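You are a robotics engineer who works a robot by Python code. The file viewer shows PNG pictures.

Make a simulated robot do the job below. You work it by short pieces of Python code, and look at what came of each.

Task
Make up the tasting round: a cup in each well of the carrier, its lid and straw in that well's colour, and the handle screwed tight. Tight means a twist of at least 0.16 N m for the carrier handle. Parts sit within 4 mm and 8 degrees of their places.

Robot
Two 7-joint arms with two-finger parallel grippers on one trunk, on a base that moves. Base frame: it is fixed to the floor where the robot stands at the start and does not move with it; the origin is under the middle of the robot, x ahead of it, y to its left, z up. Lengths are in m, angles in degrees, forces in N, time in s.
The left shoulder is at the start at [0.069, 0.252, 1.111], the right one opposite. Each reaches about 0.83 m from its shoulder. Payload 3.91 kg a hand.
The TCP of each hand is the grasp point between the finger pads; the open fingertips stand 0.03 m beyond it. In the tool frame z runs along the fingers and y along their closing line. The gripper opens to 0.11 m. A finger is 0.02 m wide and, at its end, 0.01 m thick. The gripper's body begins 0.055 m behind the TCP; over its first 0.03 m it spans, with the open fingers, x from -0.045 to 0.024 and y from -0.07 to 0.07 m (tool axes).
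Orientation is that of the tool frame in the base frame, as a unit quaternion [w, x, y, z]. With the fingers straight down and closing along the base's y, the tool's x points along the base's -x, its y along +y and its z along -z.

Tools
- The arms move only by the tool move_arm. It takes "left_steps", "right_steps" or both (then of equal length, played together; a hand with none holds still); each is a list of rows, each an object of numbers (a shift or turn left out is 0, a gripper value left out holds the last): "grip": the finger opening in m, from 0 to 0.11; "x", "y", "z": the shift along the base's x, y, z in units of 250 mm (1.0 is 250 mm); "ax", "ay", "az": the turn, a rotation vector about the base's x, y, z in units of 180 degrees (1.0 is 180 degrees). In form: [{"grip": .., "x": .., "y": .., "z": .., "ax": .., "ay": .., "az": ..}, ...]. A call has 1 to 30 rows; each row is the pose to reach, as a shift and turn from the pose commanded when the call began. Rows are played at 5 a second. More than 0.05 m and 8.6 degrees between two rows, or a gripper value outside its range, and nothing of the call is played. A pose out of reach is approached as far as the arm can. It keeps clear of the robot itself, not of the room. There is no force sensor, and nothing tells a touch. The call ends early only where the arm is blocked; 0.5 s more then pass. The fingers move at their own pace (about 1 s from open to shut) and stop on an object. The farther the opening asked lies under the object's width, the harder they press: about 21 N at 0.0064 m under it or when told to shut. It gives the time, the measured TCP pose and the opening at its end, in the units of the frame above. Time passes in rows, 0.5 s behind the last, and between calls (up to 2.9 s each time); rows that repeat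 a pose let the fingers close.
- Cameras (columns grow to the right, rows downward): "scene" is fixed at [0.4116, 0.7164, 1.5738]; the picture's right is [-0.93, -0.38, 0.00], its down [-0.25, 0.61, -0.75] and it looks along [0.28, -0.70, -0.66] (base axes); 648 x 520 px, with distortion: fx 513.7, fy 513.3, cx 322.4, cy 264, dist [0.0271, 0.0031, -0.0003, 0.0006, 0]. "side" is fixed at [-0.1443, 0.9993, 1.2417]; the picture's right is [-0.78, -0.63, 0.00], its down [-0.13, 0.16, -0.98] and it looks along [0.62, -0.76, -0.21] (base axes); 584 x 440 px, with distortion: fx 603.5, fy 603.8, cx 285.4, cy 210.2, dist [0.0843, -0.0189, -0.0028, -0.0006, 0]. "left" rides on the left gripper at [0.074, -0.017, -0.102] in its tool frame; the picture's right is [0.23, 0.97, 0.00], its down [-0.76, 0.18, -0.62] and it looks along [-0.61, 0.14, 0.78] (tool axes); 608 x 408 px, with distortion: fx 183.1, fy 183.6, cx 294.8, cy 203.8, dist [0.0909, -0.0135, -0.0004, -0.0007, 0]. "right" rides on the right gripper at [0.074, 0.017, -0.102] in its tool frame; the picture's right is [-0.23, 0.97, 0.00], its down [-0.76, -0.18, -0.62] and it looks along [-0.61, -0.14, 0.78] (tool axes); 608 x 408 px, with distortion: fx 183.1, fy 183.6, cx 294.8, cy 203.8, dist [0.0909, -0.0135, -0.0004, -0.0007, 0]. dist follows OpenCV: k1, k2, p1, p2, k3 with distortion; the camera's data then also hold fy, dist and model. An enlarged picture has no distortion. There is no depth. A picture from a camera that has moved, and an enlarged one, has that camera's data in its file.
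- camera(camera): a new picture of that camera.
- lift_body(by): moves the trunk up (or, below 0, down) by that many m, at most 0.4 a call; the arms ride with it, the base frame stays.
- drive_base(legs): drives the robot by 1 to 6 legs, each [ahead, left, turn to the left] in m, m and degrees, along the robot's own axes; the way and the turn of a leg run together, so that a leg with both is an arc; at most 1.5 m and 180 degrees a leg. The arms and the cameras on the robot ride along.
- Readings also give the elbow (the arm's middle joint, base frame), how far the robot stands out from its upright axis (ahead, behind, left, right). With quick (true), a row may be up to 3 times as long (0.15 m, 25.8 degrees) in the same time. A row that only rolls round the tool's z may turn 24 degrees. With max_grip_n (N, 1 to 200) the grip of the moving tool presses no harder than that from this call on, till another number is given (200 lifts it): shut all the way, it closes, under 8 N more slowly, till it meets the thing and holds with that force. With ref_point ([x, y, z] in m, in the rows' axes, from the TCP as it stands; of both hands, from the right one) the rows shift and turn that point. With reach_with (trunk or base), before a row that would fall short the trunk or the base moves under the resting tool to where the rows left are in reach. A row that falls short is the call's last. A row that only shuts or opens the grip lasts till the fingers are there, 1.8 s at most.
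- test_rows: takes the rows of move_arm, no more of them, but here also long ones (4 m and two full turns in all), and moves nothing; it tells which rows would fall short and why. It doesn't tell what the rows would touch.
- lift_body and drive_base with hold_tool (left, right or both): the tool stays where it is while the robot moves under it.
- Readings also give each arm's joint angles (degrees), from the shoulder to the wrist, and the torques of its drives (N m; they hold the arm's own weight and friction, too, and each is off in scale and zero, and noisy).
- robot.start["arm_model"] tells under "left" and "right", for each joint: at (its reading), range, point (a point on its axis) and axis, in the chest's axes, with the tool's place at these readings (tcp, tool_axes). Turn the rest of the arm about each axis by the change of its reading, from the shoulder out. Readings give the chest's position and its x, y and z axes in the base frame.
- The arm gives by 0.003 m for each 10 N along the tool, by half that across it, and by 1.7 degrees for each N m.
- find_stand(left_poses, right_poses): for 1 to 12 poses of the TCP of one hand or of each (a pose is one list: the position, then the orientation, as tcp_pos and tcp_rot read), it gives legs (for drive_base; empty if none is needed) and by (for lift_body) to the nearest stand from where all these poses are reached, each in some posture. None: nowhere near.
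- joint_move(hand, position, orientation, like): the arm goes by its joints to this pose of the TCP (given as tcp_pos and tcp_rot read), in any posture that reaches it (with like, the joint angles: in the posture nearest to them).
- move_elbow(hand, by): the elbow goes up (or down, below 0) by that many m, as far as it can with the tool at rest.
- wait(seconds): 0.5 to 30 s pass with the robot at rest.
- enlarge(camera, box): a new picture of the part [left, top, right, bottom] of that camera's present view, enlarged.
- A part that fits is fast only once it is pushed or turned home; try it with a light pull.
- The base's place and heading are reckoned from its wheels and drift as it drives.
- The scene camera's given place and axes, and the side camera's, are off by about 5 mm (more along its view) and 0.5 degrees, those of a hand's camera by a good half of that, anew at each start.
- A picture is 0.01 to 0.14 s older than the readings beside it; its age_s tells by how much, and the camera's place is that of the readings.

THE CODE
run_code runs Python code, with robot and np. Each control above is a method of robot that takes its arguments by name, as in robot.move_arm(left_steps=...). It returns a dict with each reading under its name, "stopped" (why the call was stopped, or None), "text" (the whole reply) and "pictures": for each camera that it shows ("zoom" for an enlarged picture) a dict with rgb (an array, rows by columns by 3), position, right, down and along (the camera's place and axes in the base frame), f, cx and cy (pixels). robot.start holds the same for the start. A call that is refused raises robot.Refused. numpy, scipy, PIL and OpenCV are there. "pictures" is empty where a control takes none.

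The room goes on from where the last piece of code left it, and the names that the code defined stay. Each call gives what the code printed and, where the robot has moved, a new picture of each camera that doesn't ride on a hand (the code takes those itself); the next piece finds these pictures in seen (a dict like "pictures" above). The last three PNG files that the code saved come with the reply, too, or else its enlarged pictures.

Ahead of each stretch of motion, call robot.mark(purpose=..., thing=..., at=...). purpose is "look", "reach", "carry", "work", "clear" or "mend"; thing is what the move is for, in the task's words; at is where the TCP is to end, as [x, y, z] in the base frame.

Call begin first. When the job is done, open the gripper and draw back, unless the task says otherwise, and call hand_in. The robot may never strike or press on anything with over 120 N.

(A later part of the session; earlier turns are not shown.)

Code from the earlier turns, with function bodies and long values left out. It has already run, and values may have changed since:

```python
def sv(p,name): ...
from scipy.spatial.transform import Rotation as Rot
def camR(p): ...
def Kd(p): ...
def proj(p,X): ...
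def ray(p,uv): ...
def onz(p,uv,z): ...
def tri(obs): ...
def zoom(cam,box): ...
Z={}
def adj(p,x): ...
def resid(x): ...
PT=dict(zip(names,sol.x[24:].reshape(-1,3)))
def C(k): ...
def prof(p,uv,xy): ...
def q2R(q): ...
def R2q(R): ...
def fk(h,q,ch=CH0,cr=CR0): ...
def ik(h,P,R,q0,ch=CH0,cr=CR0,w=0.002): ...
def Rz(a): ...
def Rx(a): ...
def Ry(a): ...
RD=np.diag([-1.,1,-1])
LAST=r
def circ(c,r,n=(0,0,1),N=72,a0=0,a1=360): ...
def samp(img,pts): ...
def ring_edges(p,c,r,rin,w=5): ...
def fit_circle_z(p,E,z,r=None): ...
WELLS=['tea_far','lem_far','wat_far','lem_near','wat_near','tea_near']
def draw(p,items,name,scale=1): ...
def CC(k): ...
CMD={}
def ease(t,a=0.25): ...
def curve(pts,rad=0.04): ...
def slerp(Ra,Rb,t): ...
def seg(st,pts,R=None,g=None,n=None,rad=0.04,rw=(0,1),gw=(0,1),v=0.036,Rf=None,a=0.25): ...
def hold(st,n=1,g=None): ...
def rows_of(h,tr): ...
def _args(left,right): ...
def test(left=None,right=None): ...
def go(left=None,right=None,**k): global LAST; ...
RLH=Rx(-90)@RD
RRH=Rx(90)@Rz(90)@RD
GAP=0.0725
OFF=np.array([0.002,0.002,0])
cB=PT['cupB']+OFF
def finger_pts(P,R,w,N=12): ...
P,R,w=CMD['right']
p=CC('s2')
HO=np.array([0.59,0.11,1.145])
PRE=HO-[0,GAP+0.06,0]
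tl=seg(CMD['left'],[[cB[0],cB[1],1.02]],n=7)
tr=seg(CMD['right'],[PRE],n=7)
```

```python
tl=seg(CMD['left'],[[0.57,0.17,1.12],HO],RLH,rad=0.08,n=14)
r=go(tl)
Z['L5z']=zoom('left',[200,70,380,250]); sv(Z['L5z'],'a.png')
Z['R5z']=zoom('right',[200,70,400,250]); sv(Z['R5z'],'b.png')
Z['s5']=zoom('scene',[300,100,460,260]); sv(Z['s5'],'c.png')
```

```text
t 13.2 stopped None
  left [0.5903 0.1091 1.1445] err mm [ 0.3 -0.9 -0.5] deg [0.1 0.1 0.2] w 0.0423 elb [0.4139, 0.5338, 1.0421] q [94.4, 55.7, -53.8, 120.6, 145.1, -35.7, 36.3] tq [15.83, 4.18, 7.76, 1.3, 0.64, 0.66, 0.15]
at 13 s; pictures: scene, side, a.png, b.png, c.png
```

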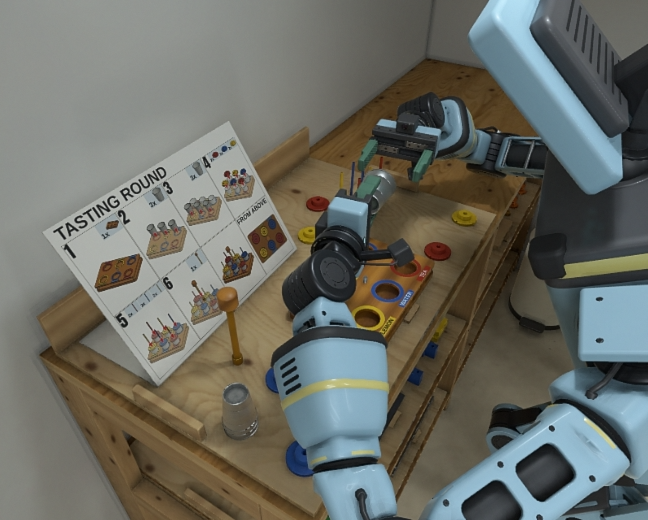

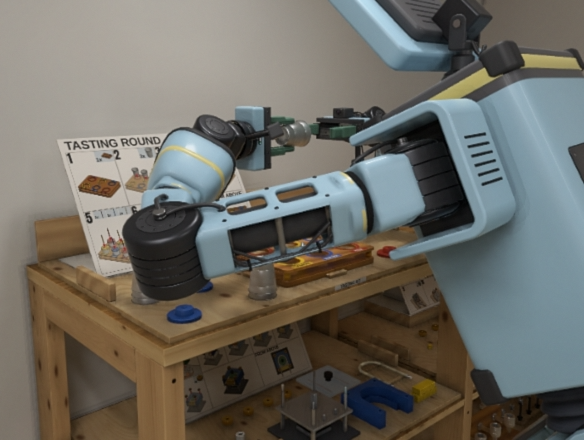

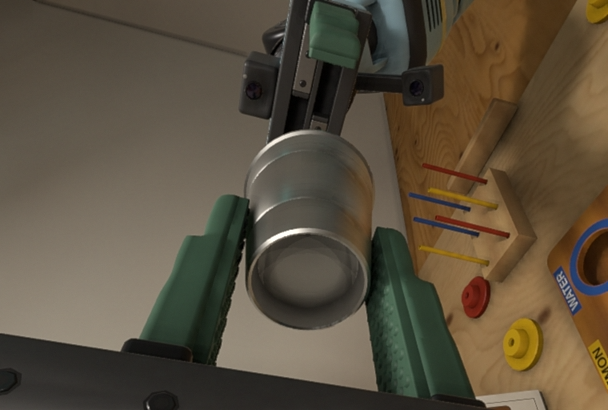

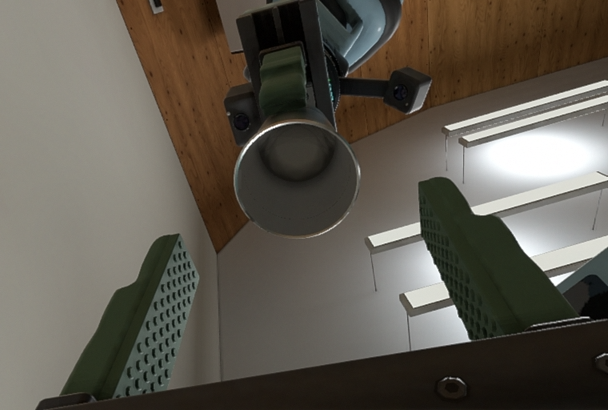

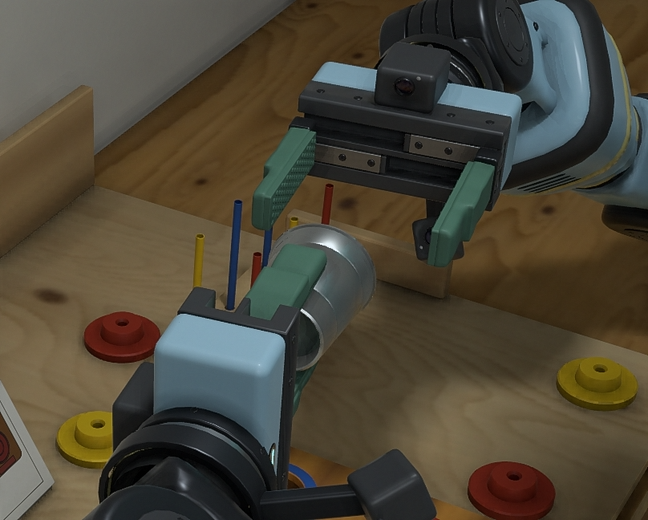

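```python
def cup_pts(P,R,zfoot,sgn=1):
    ax=R[:,2]*sgn; f=P+R[:,2]*zfoot
    return np.r_[circ(f,0.019,ax,40),circ(f+ax*0.0595,0.0268,ax,60)]
Z['d5']=zoom('side',[255,95,365,175])
PL,RL,_=CMD['left']; PR,RR,_=CMD['right']
p=Z['R5z']; draw(p,[(proj(p,cup_pts(PL,RL,0.002)),'lime'),(proj(p,finger_pts(PR,RR,0.0806)),'red')],'a.png',2)
p=CC('d5'); draw(p,[(proj(p,cup_pts(PL-OFF,RL,0.002)),'lime'),(proj(p,finger_pts(PR-OFF,RR,0.0806)),'red'),(proj(p,finger_pts(PL-OFF,RL,0.0423)),'red')],'b.png',2)
p=CC('s5'); draw(p,[(proj(p,cup_pts(PL-OFF,RL,0.002)),'lime'),(proj(p,finger_pts(PR-OFF,RR,0.0806)),'red'),(proj(p,finger_pts(PL-OFF,RL,0.0423)),'red')],'c.png',2)
test(None,seg(CMD['right'],[HO-[0,GAP,0]],g=0.068,n=6))
```

```text
every row is in reach
at 13 s; pictures: scene, side, a.png, b.png, c.png
```

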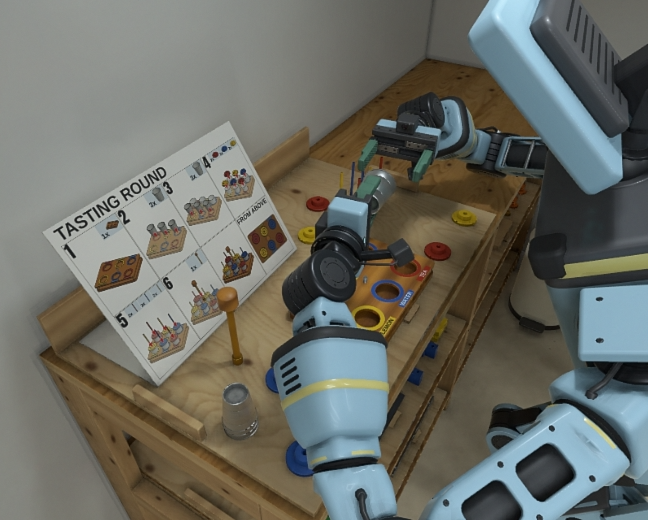

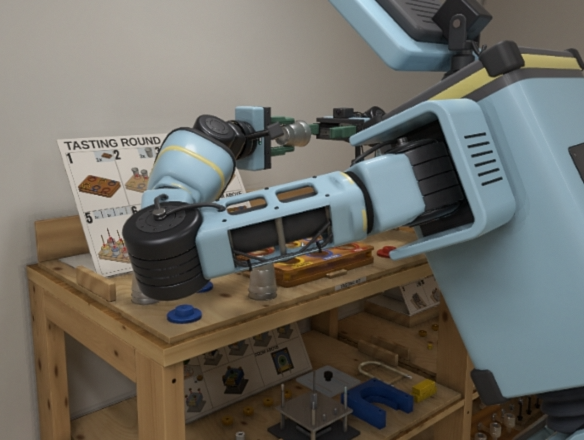

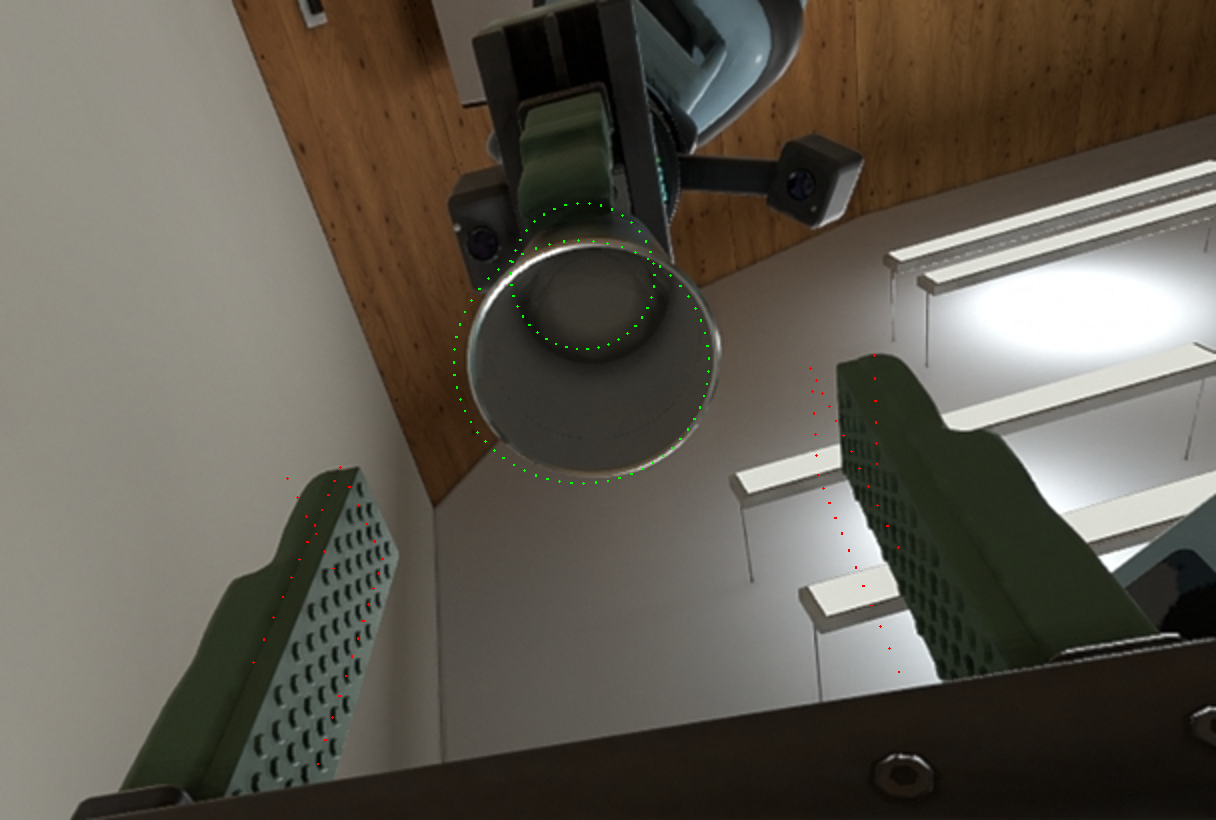

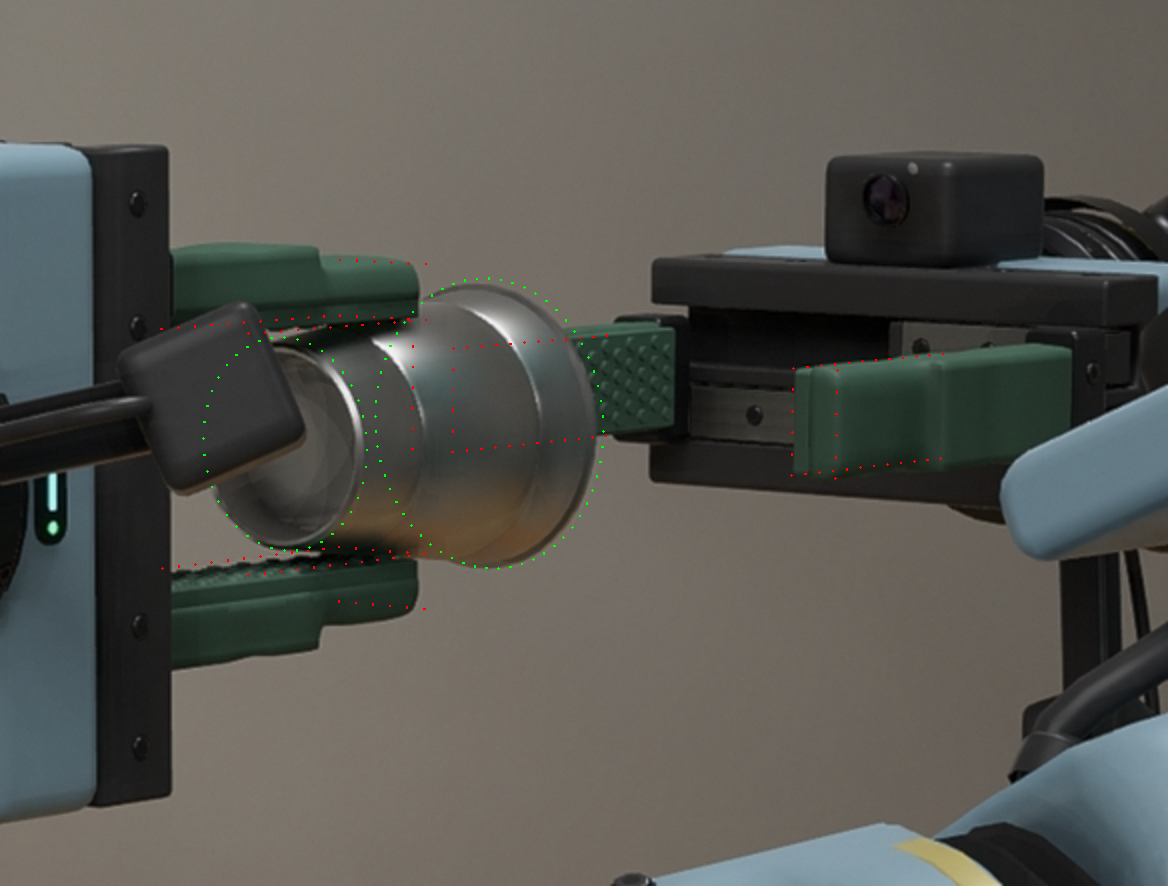

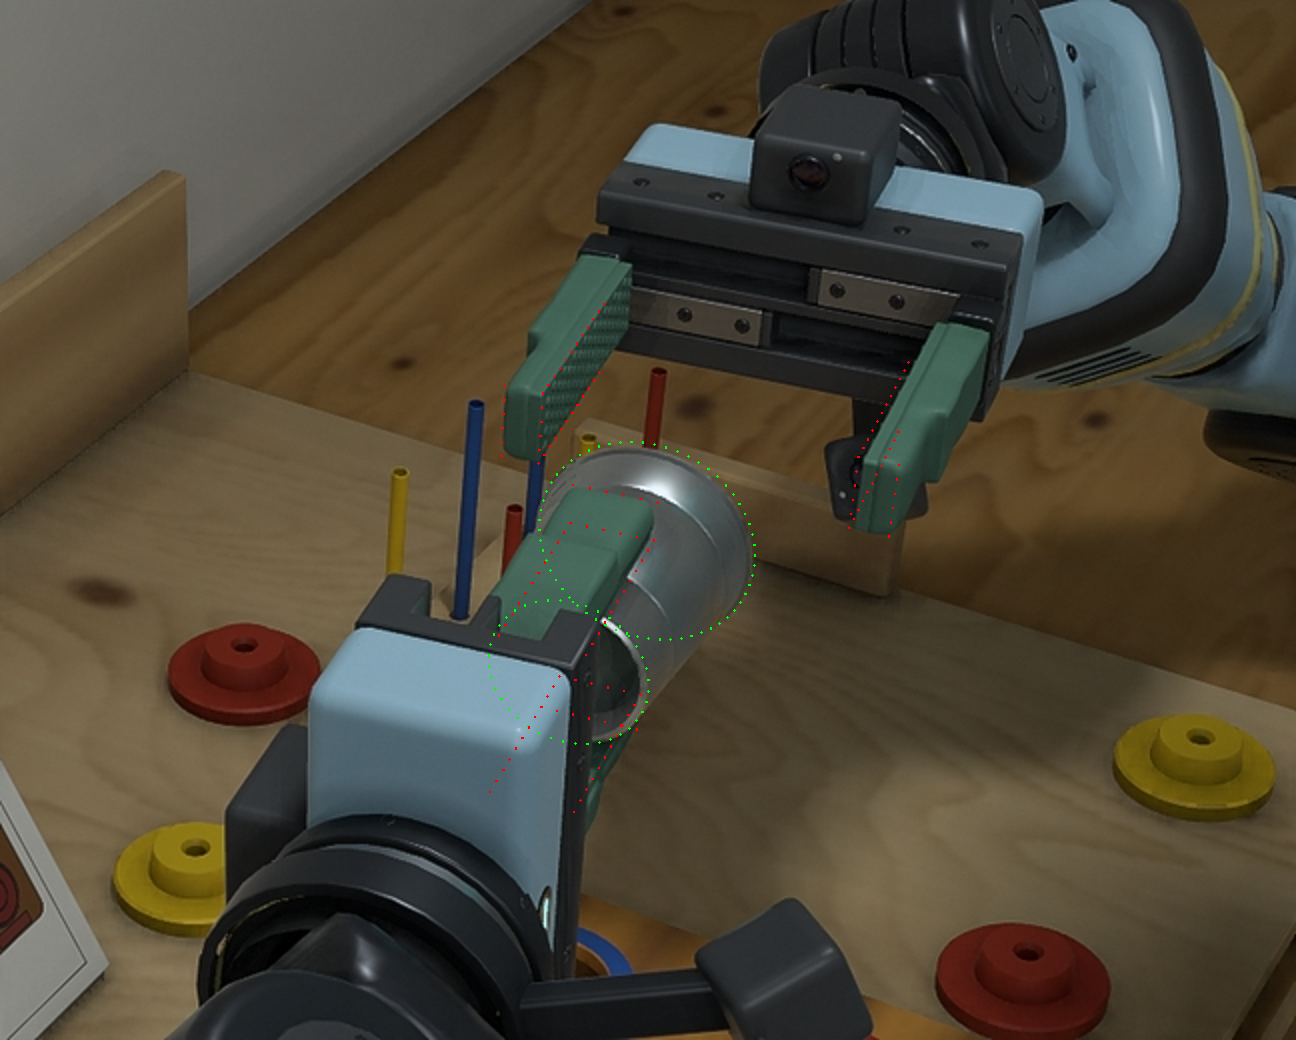

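```python
robot.mark(purpose='reach',thing='cup',at=(HO-[0,GAP,0]).tolist())
tr=seg(CMD['right'],[HO-[0,GAP,0]],g=0.068,n=6); tr+=hold(tr[-1],1); tr+=hold(tr[-1],1,g=0.0)
r=go(None,tr,max_grip_n=16)
assert 0.047<r['right_width']<0.055
robot.mark(purpose='clear',thing='cup',at=HO.tolist())
r=go(hold(CMD['left'],1,g=0.066))
Z['R6z']=zoom('right',[200,100,400,280]); sv(Z['R6z'],'a.png')
Z['d6']=zoom('side',[255,95,365,175]); sv(Z['d6'],'b.png')
```

```text
t 15.7 stopped None
  right [0.5898 0.0372 1.1455] err mm [-0.2 -0.3  0.5] deg [-0.1 -0.1 -0.1] w 0.0515 elb [0.4871, -0.3979, 0.9863] q [90.0, 33.4, -48.0, 119.2, 107.4, -35.9, -24.1] tq [16.16, -0.46, 7.39, 0.31, 0.24, 1.0, 0.09]
t 16.9 stopped None
  left [0.5902 0.1091 1.1442] err mm [ 0.2 -0.9 -0.8] deg [0.2 0.1 0.2] w 0.0662 elb [0.4178, 0.5329, 1.0418] q [94.9, 55.8, -53.8, 120.7, 145.0, -35.7, 36.7] tq [15.86, 3.67, 8.31, 1.12, 0.73, 0.73, 0.11]
at 17 s; pictures: scene, side, a.png, b.png
```

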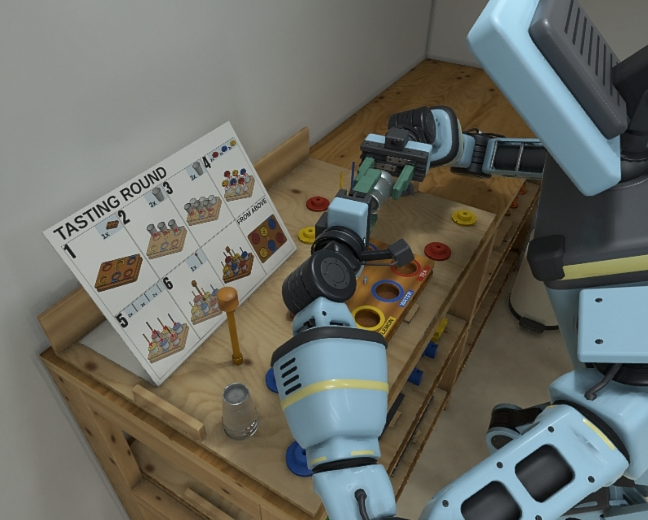

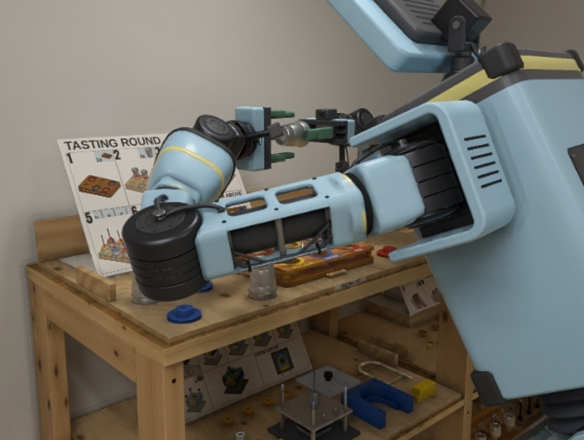

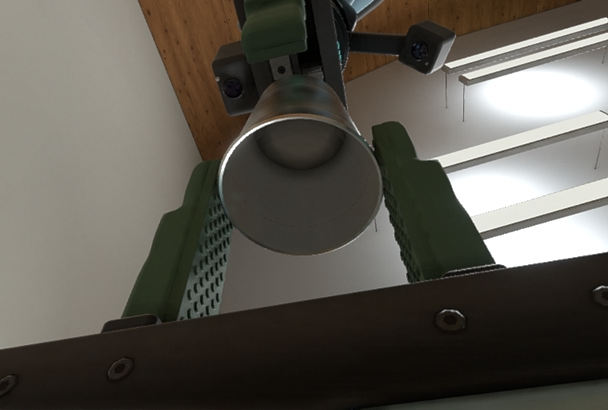

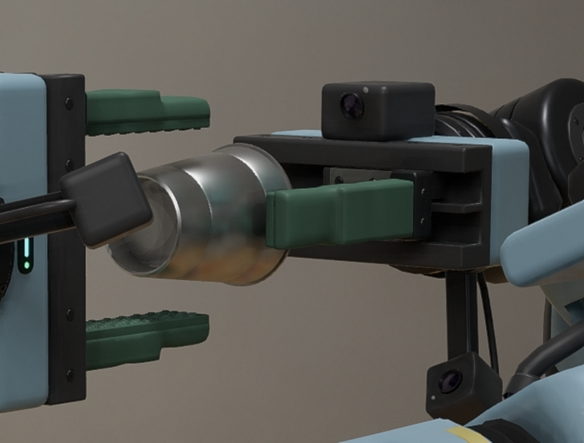

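```python
PR,RR,_=CMD['right']
Z['d6b']=zoom('side',[255,95,365,175])
p=CC('d6b'); draw(p,[(proj(p,cup_pts(PR-OFF,RR,0.0705,-1)),'lime'),(proj(p,finger_pts(PR-OFF,RR,0.0515)),'red')],'b.png',2)
p=Z['R6z']; draw(p,[(proj(p,cup_pts(PR,RR,0.0705,-1)),'lime'),(proj(p,finger_pts(PR,RR,0.0515)),'red')],'a.png',2)
Z['L6z']=zoom('left',[200,70,380,250])
p=Z['L6z']; draw(p,[(proj(p,cup_pts(PR,RR,0.0705,-1)),'lime'),(proj(p,finger_pts(*CMD['left'][:2],0.0662)),'red')],'c.png',2)
```

```text
at 17 s; pictures: b.png, a.png, c.png
```

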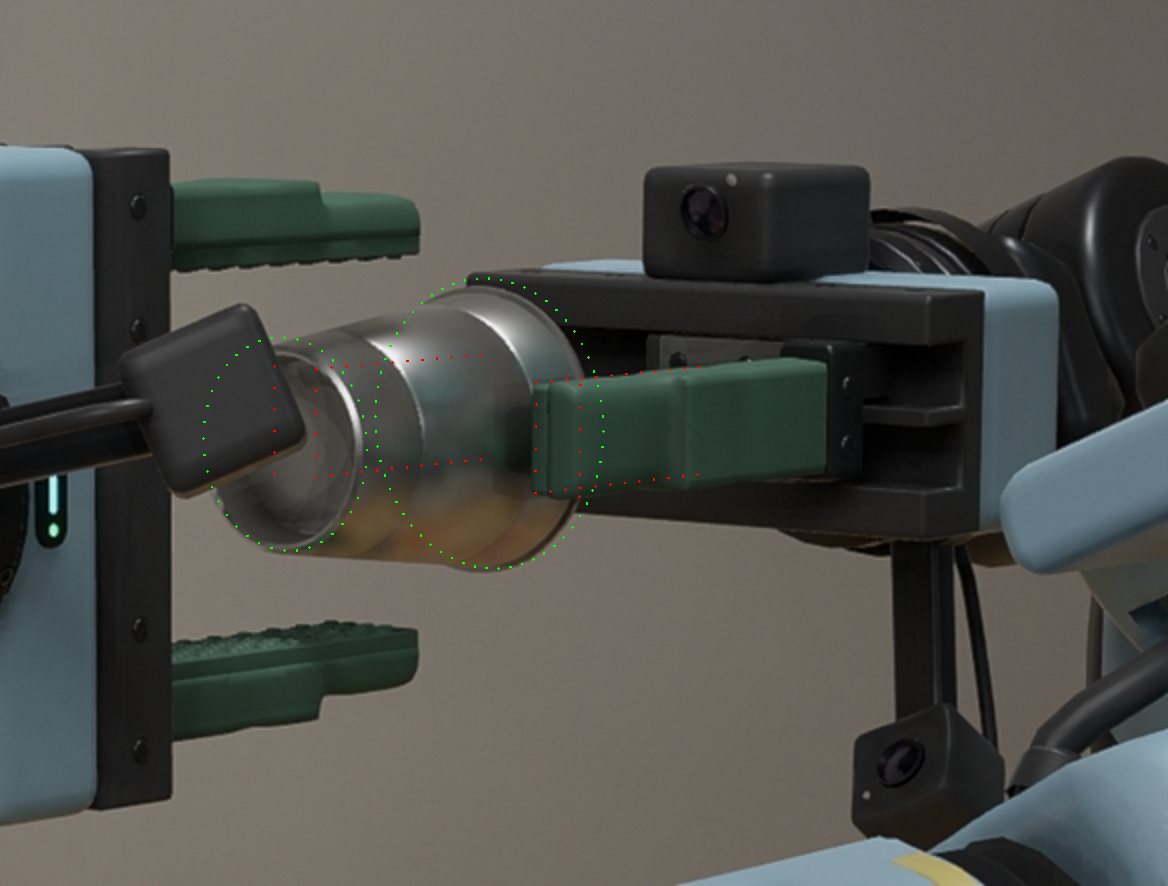

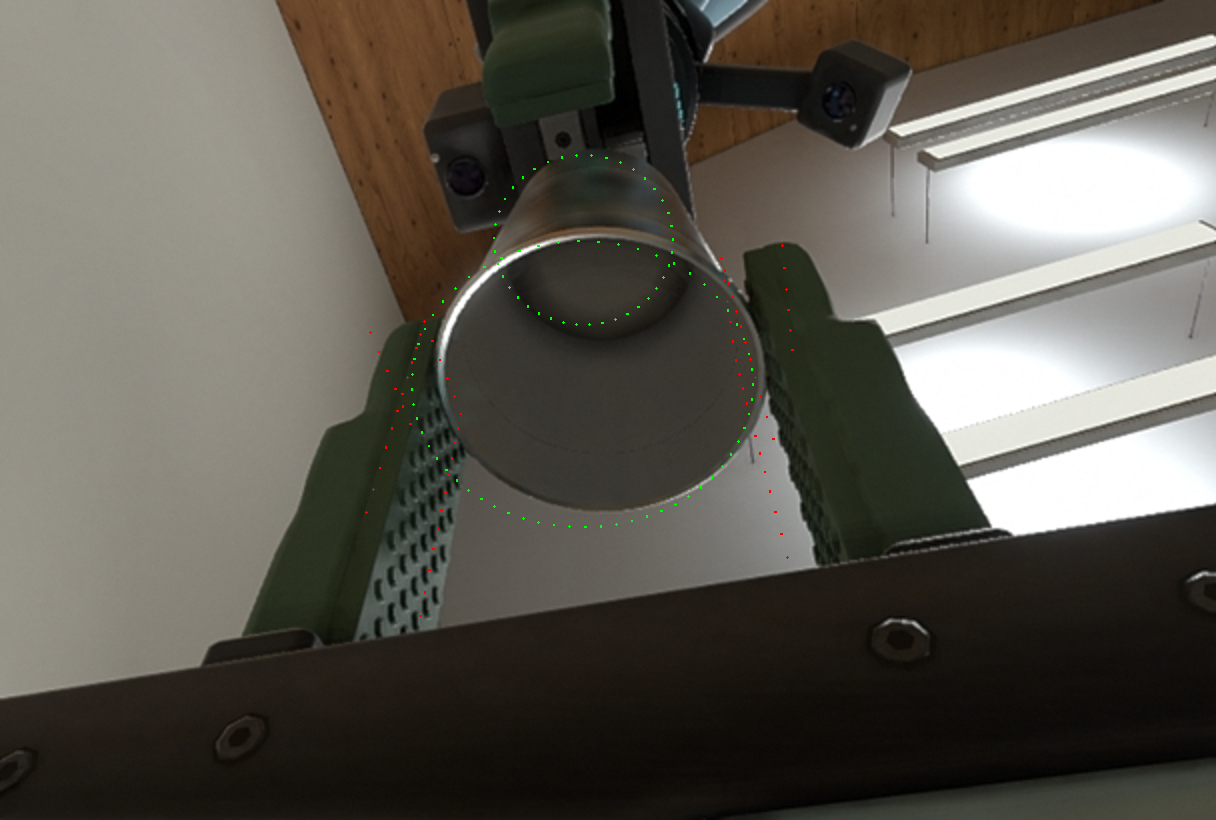

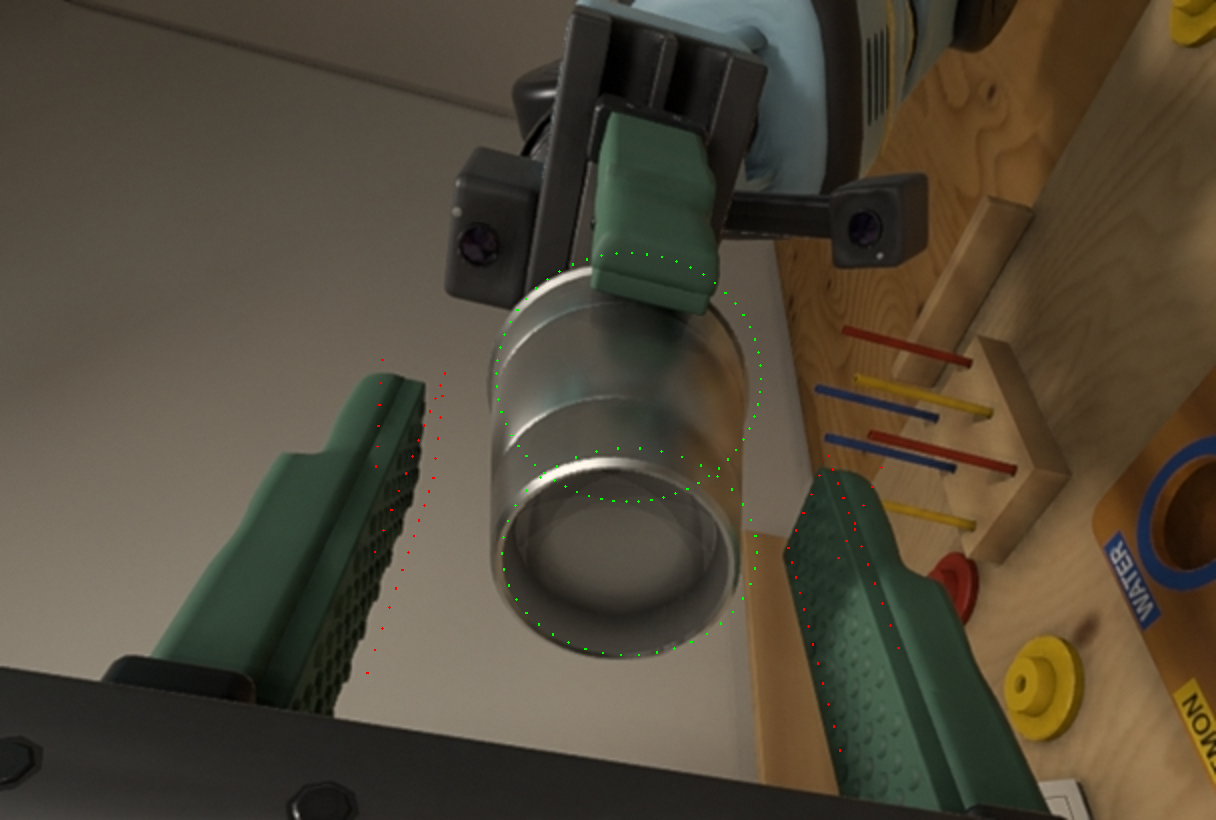

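```python
RPL=Rz(90)@RD
def part_and_hover(well,stack,ztop,RL=RD,Rr=RPL,lvia=None,n=18):
    w=WELL[well]
    robot.mark(purpose='carry',thing='cup',at=[float(w[0]),float(w[1]),0.9445])
    PL=CMD['left'][0]; PR=CMD['right'][0]
    lv=lvia if lvia is not None else [[stack[0],stack[1],ztop+0.13]]
    tl=seg(CMD['left'],[PL+[0,0.075,0]]+lv+[[stack[0],stack[1],ztop+0.045]],RL,g=0.068,n=n,rad=[0.035]+[0.06]*len(lv),rw=(0.22,0.95),a=0.2)
    tr=seg(CMD['right'],[PR+[0,-0.035,0],[w[0],w[1],1.06],[w[0],w[1],0.992]],Rr,n=n,rad=[0.02,0.06],rw=(0.2,0.95),a=0.2)
    return tl,tr
WELL={w:PT[w]+OFF for w in WELLS}
tl,tr=part_and_hover('tea_far',cB,0.932)
for a,b in zip(tl,tr): print(a[0],round(np.degrees(Rot.from_matrix(a[1]@RLH.T).magnitude())),b[0],round(np.degrees(Rot.from_matrix(b[1]@RRH.T).magnitude())))
test(tl,tr)
```

```text
[0.59   0.1124 1.145 ] 0 [0.59   0.0353 1.145 ] 0
[0.59   0.1194 1.145 ] 0 [0.59   0.0288 1.145 ] 0
[0.59   0.1312 1.145 ] 0 [0.5902 0.018  1.1448] 0
[0.59   0.1473 1.145 ] 0 [0.5969 0.0105 1.1378] 0
[0.5893 0.1641 1.1435] 2 [0.606  0.0188 1.1283] 4
[0.5862 0.1792 1.137 ] 8 [0.6149 0.0278 1.1191] 11
[0.5806 0.1899 1.1252] 17 [0.6237 0.0368 1.1098] 19
[0.5738 0.1958 1.1109] 25 [0.6326 0.0458 1.1006] 27
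[0.567  0.2003 1.0961] 33 [0.6414 0.0547 1.0912] 34
[0.5614 0.2041 1.0805] 41 [0.6494 0.0629 1.0807] 42
[0.557  0.207  1.0644] 49 [0.6565 0.0701 1.0688] 50
[0.5539 0.209  1.0479] 57 [0.6624 0.0761 1.0556] 58
[0.5519 0.2104 1.0312] 65 [0.6668 0.0806 1.0413] 66
[0.5508 0.2111 1.0143] 73 [0.6697 0.0835 1.0262] 74
[0.5506 0.2113 0.9982] 81 [0.6712 0.085  1.0115] 81
[0.5506 0.2113 0.9864] 88 [0.6715 0.0854 1.0007] 88
[0.5506 0.2113 0.9794] 90 [0.6715 0.0854 0.9942] 90
[0.5506 0.2113 0.977 ] 90 [0.6715 0.0854 0.992 ] 90
every row is in reach
at 17 s; pictures: scene, side
```

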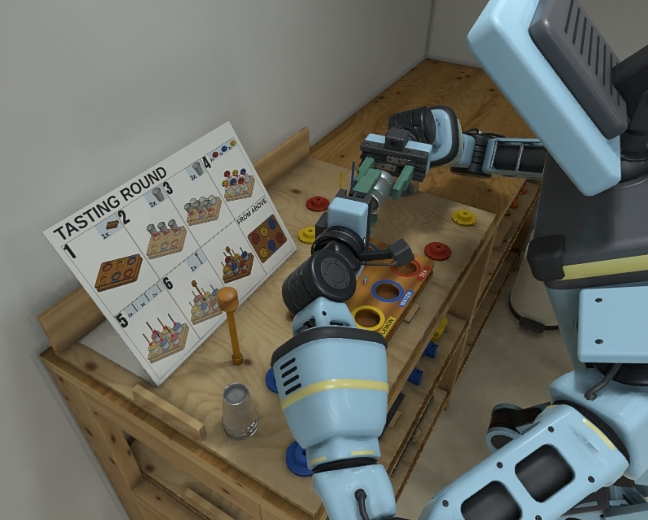

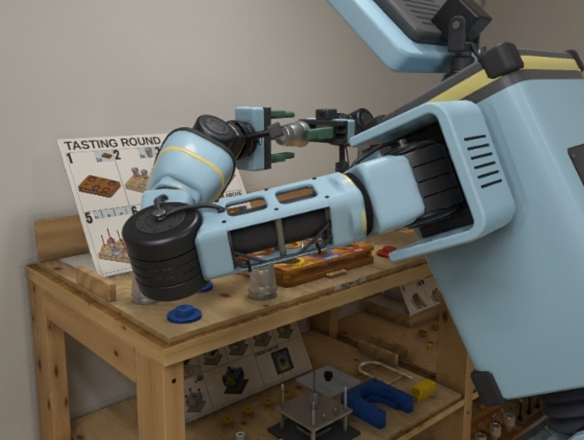

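```python
def part_and_hover(well,stack,ztop,RL=RD,Rr=RPL,lvia=None,n=18,gl=0.068,hov=0.045):
    w=WELL[well]
    robot.mark(purpose='carry',thing='cup',at=[float(w[0]),float(w[1]),0.9445])
    PL=CMD['left'][0]; PR=CMD['right'][0]
    lv=lvia if lvia is not None else [[stack[0],stack[1],ztop+0.13]]
    tl=seg(CMD['left'],[PL+[0,0.075,0]]+lv+[[stack[0],stack[1],ztop+hov]],RL,g=gl,n=n,rad=[0.035]+[0.06]*len(lv),rw=(0.22,0.97),a=0.2)
    tr=hold(CMD['right'],4)+seg(CMD['right'],[[w[0],w[1],1.06],[w[0],w[1],0.992]],Rr,n=n-4,rad=0.06,rw=(0.0,0.97))
    return tl,tr
tl,tr=part_and_hover('tea_far',cB,0.932)
r=go(tl,tr)
Z['R7z']=zoom('right',[170,40,440,240]); Z['L7z']=zoom('left',[200,70,380,220]); Z['d7']=zoom('side',[215,185,345,305])
PR,RR,_=CMD['right']
p=Z['R7z']; draw(p,[(proj(p,cup_pts(PR,RR,0.0705,-1)),'lime')]+[(proj(p,circ(WELL[w],0.0305)),'red') for w in WELLS],'a.png',2)
p=Z['L7z']; draw(p,[(proj(p,circ([cB[0],cB[1],0.932],0.019)),'lime')],'b.png',1)
p=CC('d7'); draw(p,[(proj(p,cup_pts(PR-OFF,RR,0.0705,-1)),'lime')]+[(proj(p,circ(PT[w],0.0305)),'red') for w in WELLS],'c.png',2)
```

```text
t 21.0 stopped None
  left [0.5513 0.2104 0.9774] err mm [ 0.7 -0.9  0.4] deg [ 0.1 -0.1 -0.1] w 0.0673 elb [0.4657, 0.4976, 1.1004] q [113.8, 47.6, -73.4, 127.2, 95.1, -102.4, 79.4] tq [16.21, 2.05, 7.82, 0.26, 0.33, 0.22, 0.04]
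  right [0.6713 0.0864 0.994 ] err mm [-0.2  1.   2. ] deg [ 0.1 -0.1  0. ] w 0.0512 elb [0.5517, -0.195, 1.1554] q [126.4, -0.4, -87.9, 72.0, 96.4, -94.3, -17.2] tq [20.74, -0.39, 7.53, -1.8, -0.01, -0.07, 0.17]
at 21 s; pictures: scene, side, a.png, b.png, c.png
```

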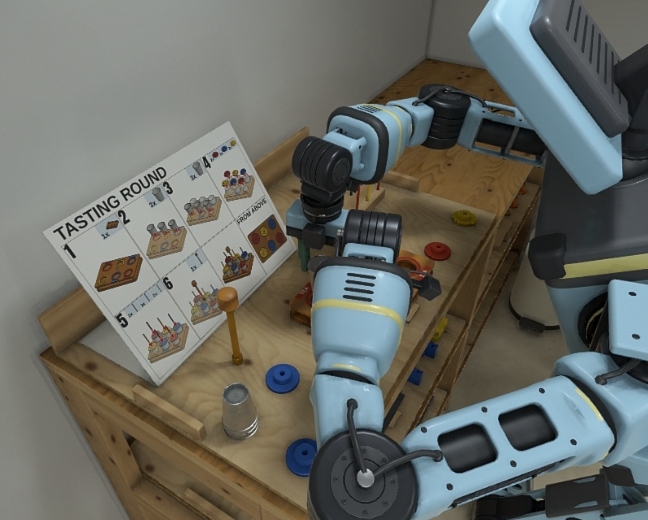

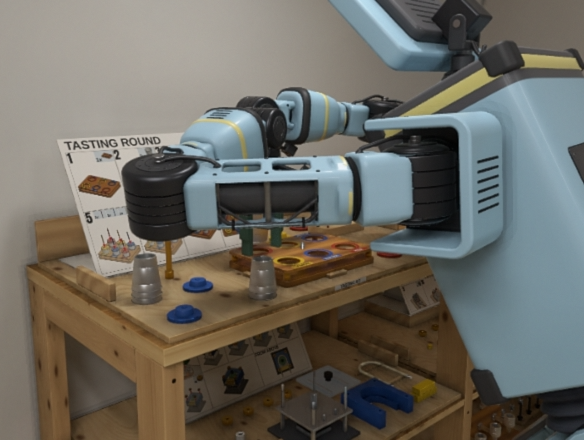

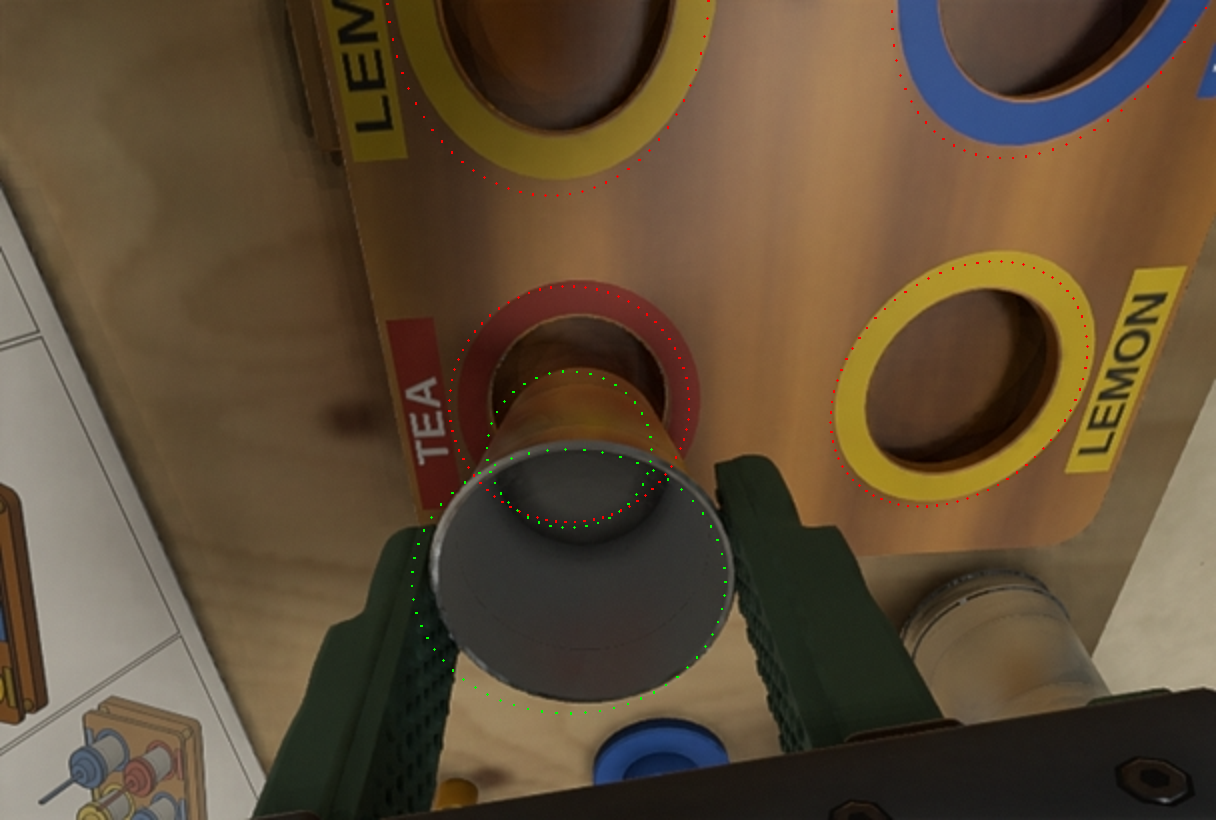

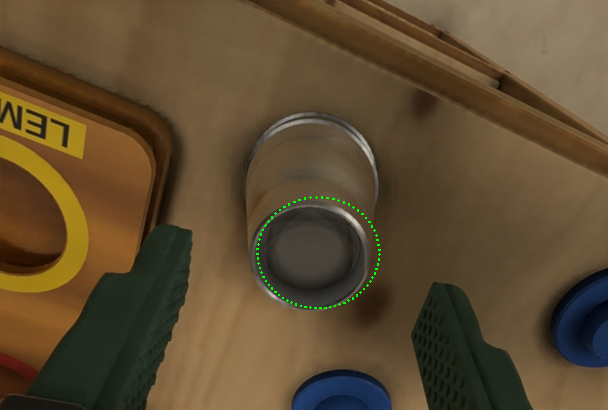

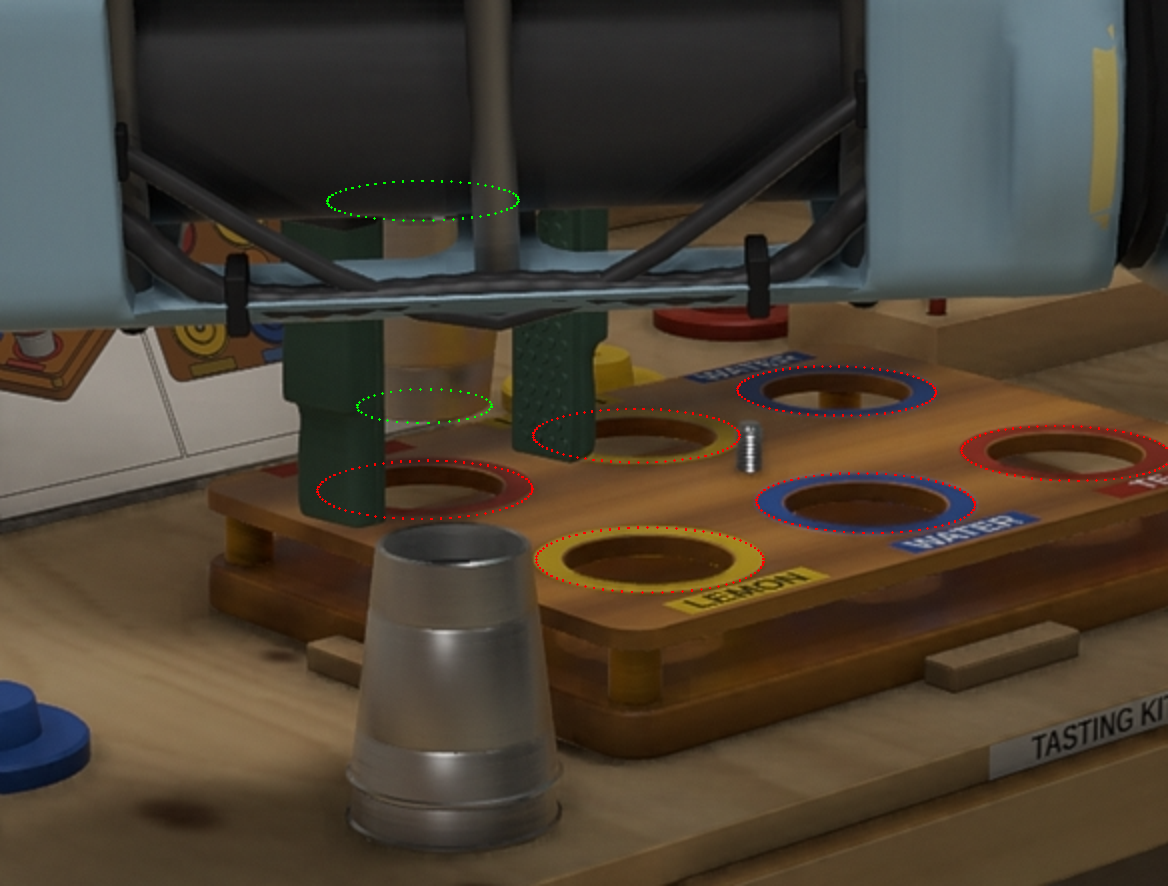

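```python
PICS=[]
def keep(key,h):
    Z[key]['hand']=h; Z[key]['cmd']=[np.array(x) for x in CMD[h]]; Z[key]['read']={k:v for k,v in LAST.items() if k!='pictures'}; PICS.append(key)
Z['R7']=robot.camera(camera='right')['pictures']['right']; keep('R7','right'); keep('R7z','right')
Z['L7']=robot.camera(camera='left')['pictures']['left']; keep('L7','left')
def place_and_pick(well,stack,ztop,zp=0.944,pick=True):
    w=WELL[well]
    tr=seg(CMD['right'],[[w[0],w[1],zp]],n=7,a=0.35); tr+=hold(tr[-1],1)
    tl=None
    if pick:
        tl=seg(CMD['left'],[[stack[0],stack[1],ztop+0.002]],n=7,a=0.35); tl+=hold(tl[-1],1)
    return tl,tr
tl,tr=place_and_pick('tea_far',cB,0.932)
r=go(tl,tr)
Z['R8z']=zoom('right',[170,40,440,240]); Z['d8']=zoom('side',[215,195,345,305])
PR,RR,_=CMD['right']
p=Z['R8z']; draw(p,[(proj(p,cup_pts(PR,RR,0.0705,-1)),'lime')]+[(proj(p,circ(WELL[w],0.0305)),'red') for w in WELLS],'a.png',2)
p=CC('d8'); draw(p,[(proj(p,cup_pts(PR-OFF,RR,0.0705,-1)),'lime')],'c.png',2)
```

```text
t 22.6 stopped None
  left [0.5492 0.2124 0.9333] err mm [-1.4  1.1 -0.7] deg [ 0.  -0.1 -0.1] w 0.0673 elb [0.4606, 0.5043, 1.0765] q [108.7, 48.5, -76.2, 128.3, 88.4, -99.0, 78.6] tq [15.49, 2.24, 7.59, 0.96, 0.22, 0.15, 0.06]
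  right [0.6698 0.0859 0.9459] err mm [-1.7  0.5  1.9] deg [ 0.2 -0.2  0. ] w 0.0512 elb [0.5532, -0.2002, 1.1308] q [121.9, -0.1, -89.9, 73.5, 92.7, -90.8, -16.4] tq [18.33, -0.33, 6.15, -1.21, -0.06, 0.11, 0.19]
at 23 s; pictures: scene, side, a.png, c.png
```

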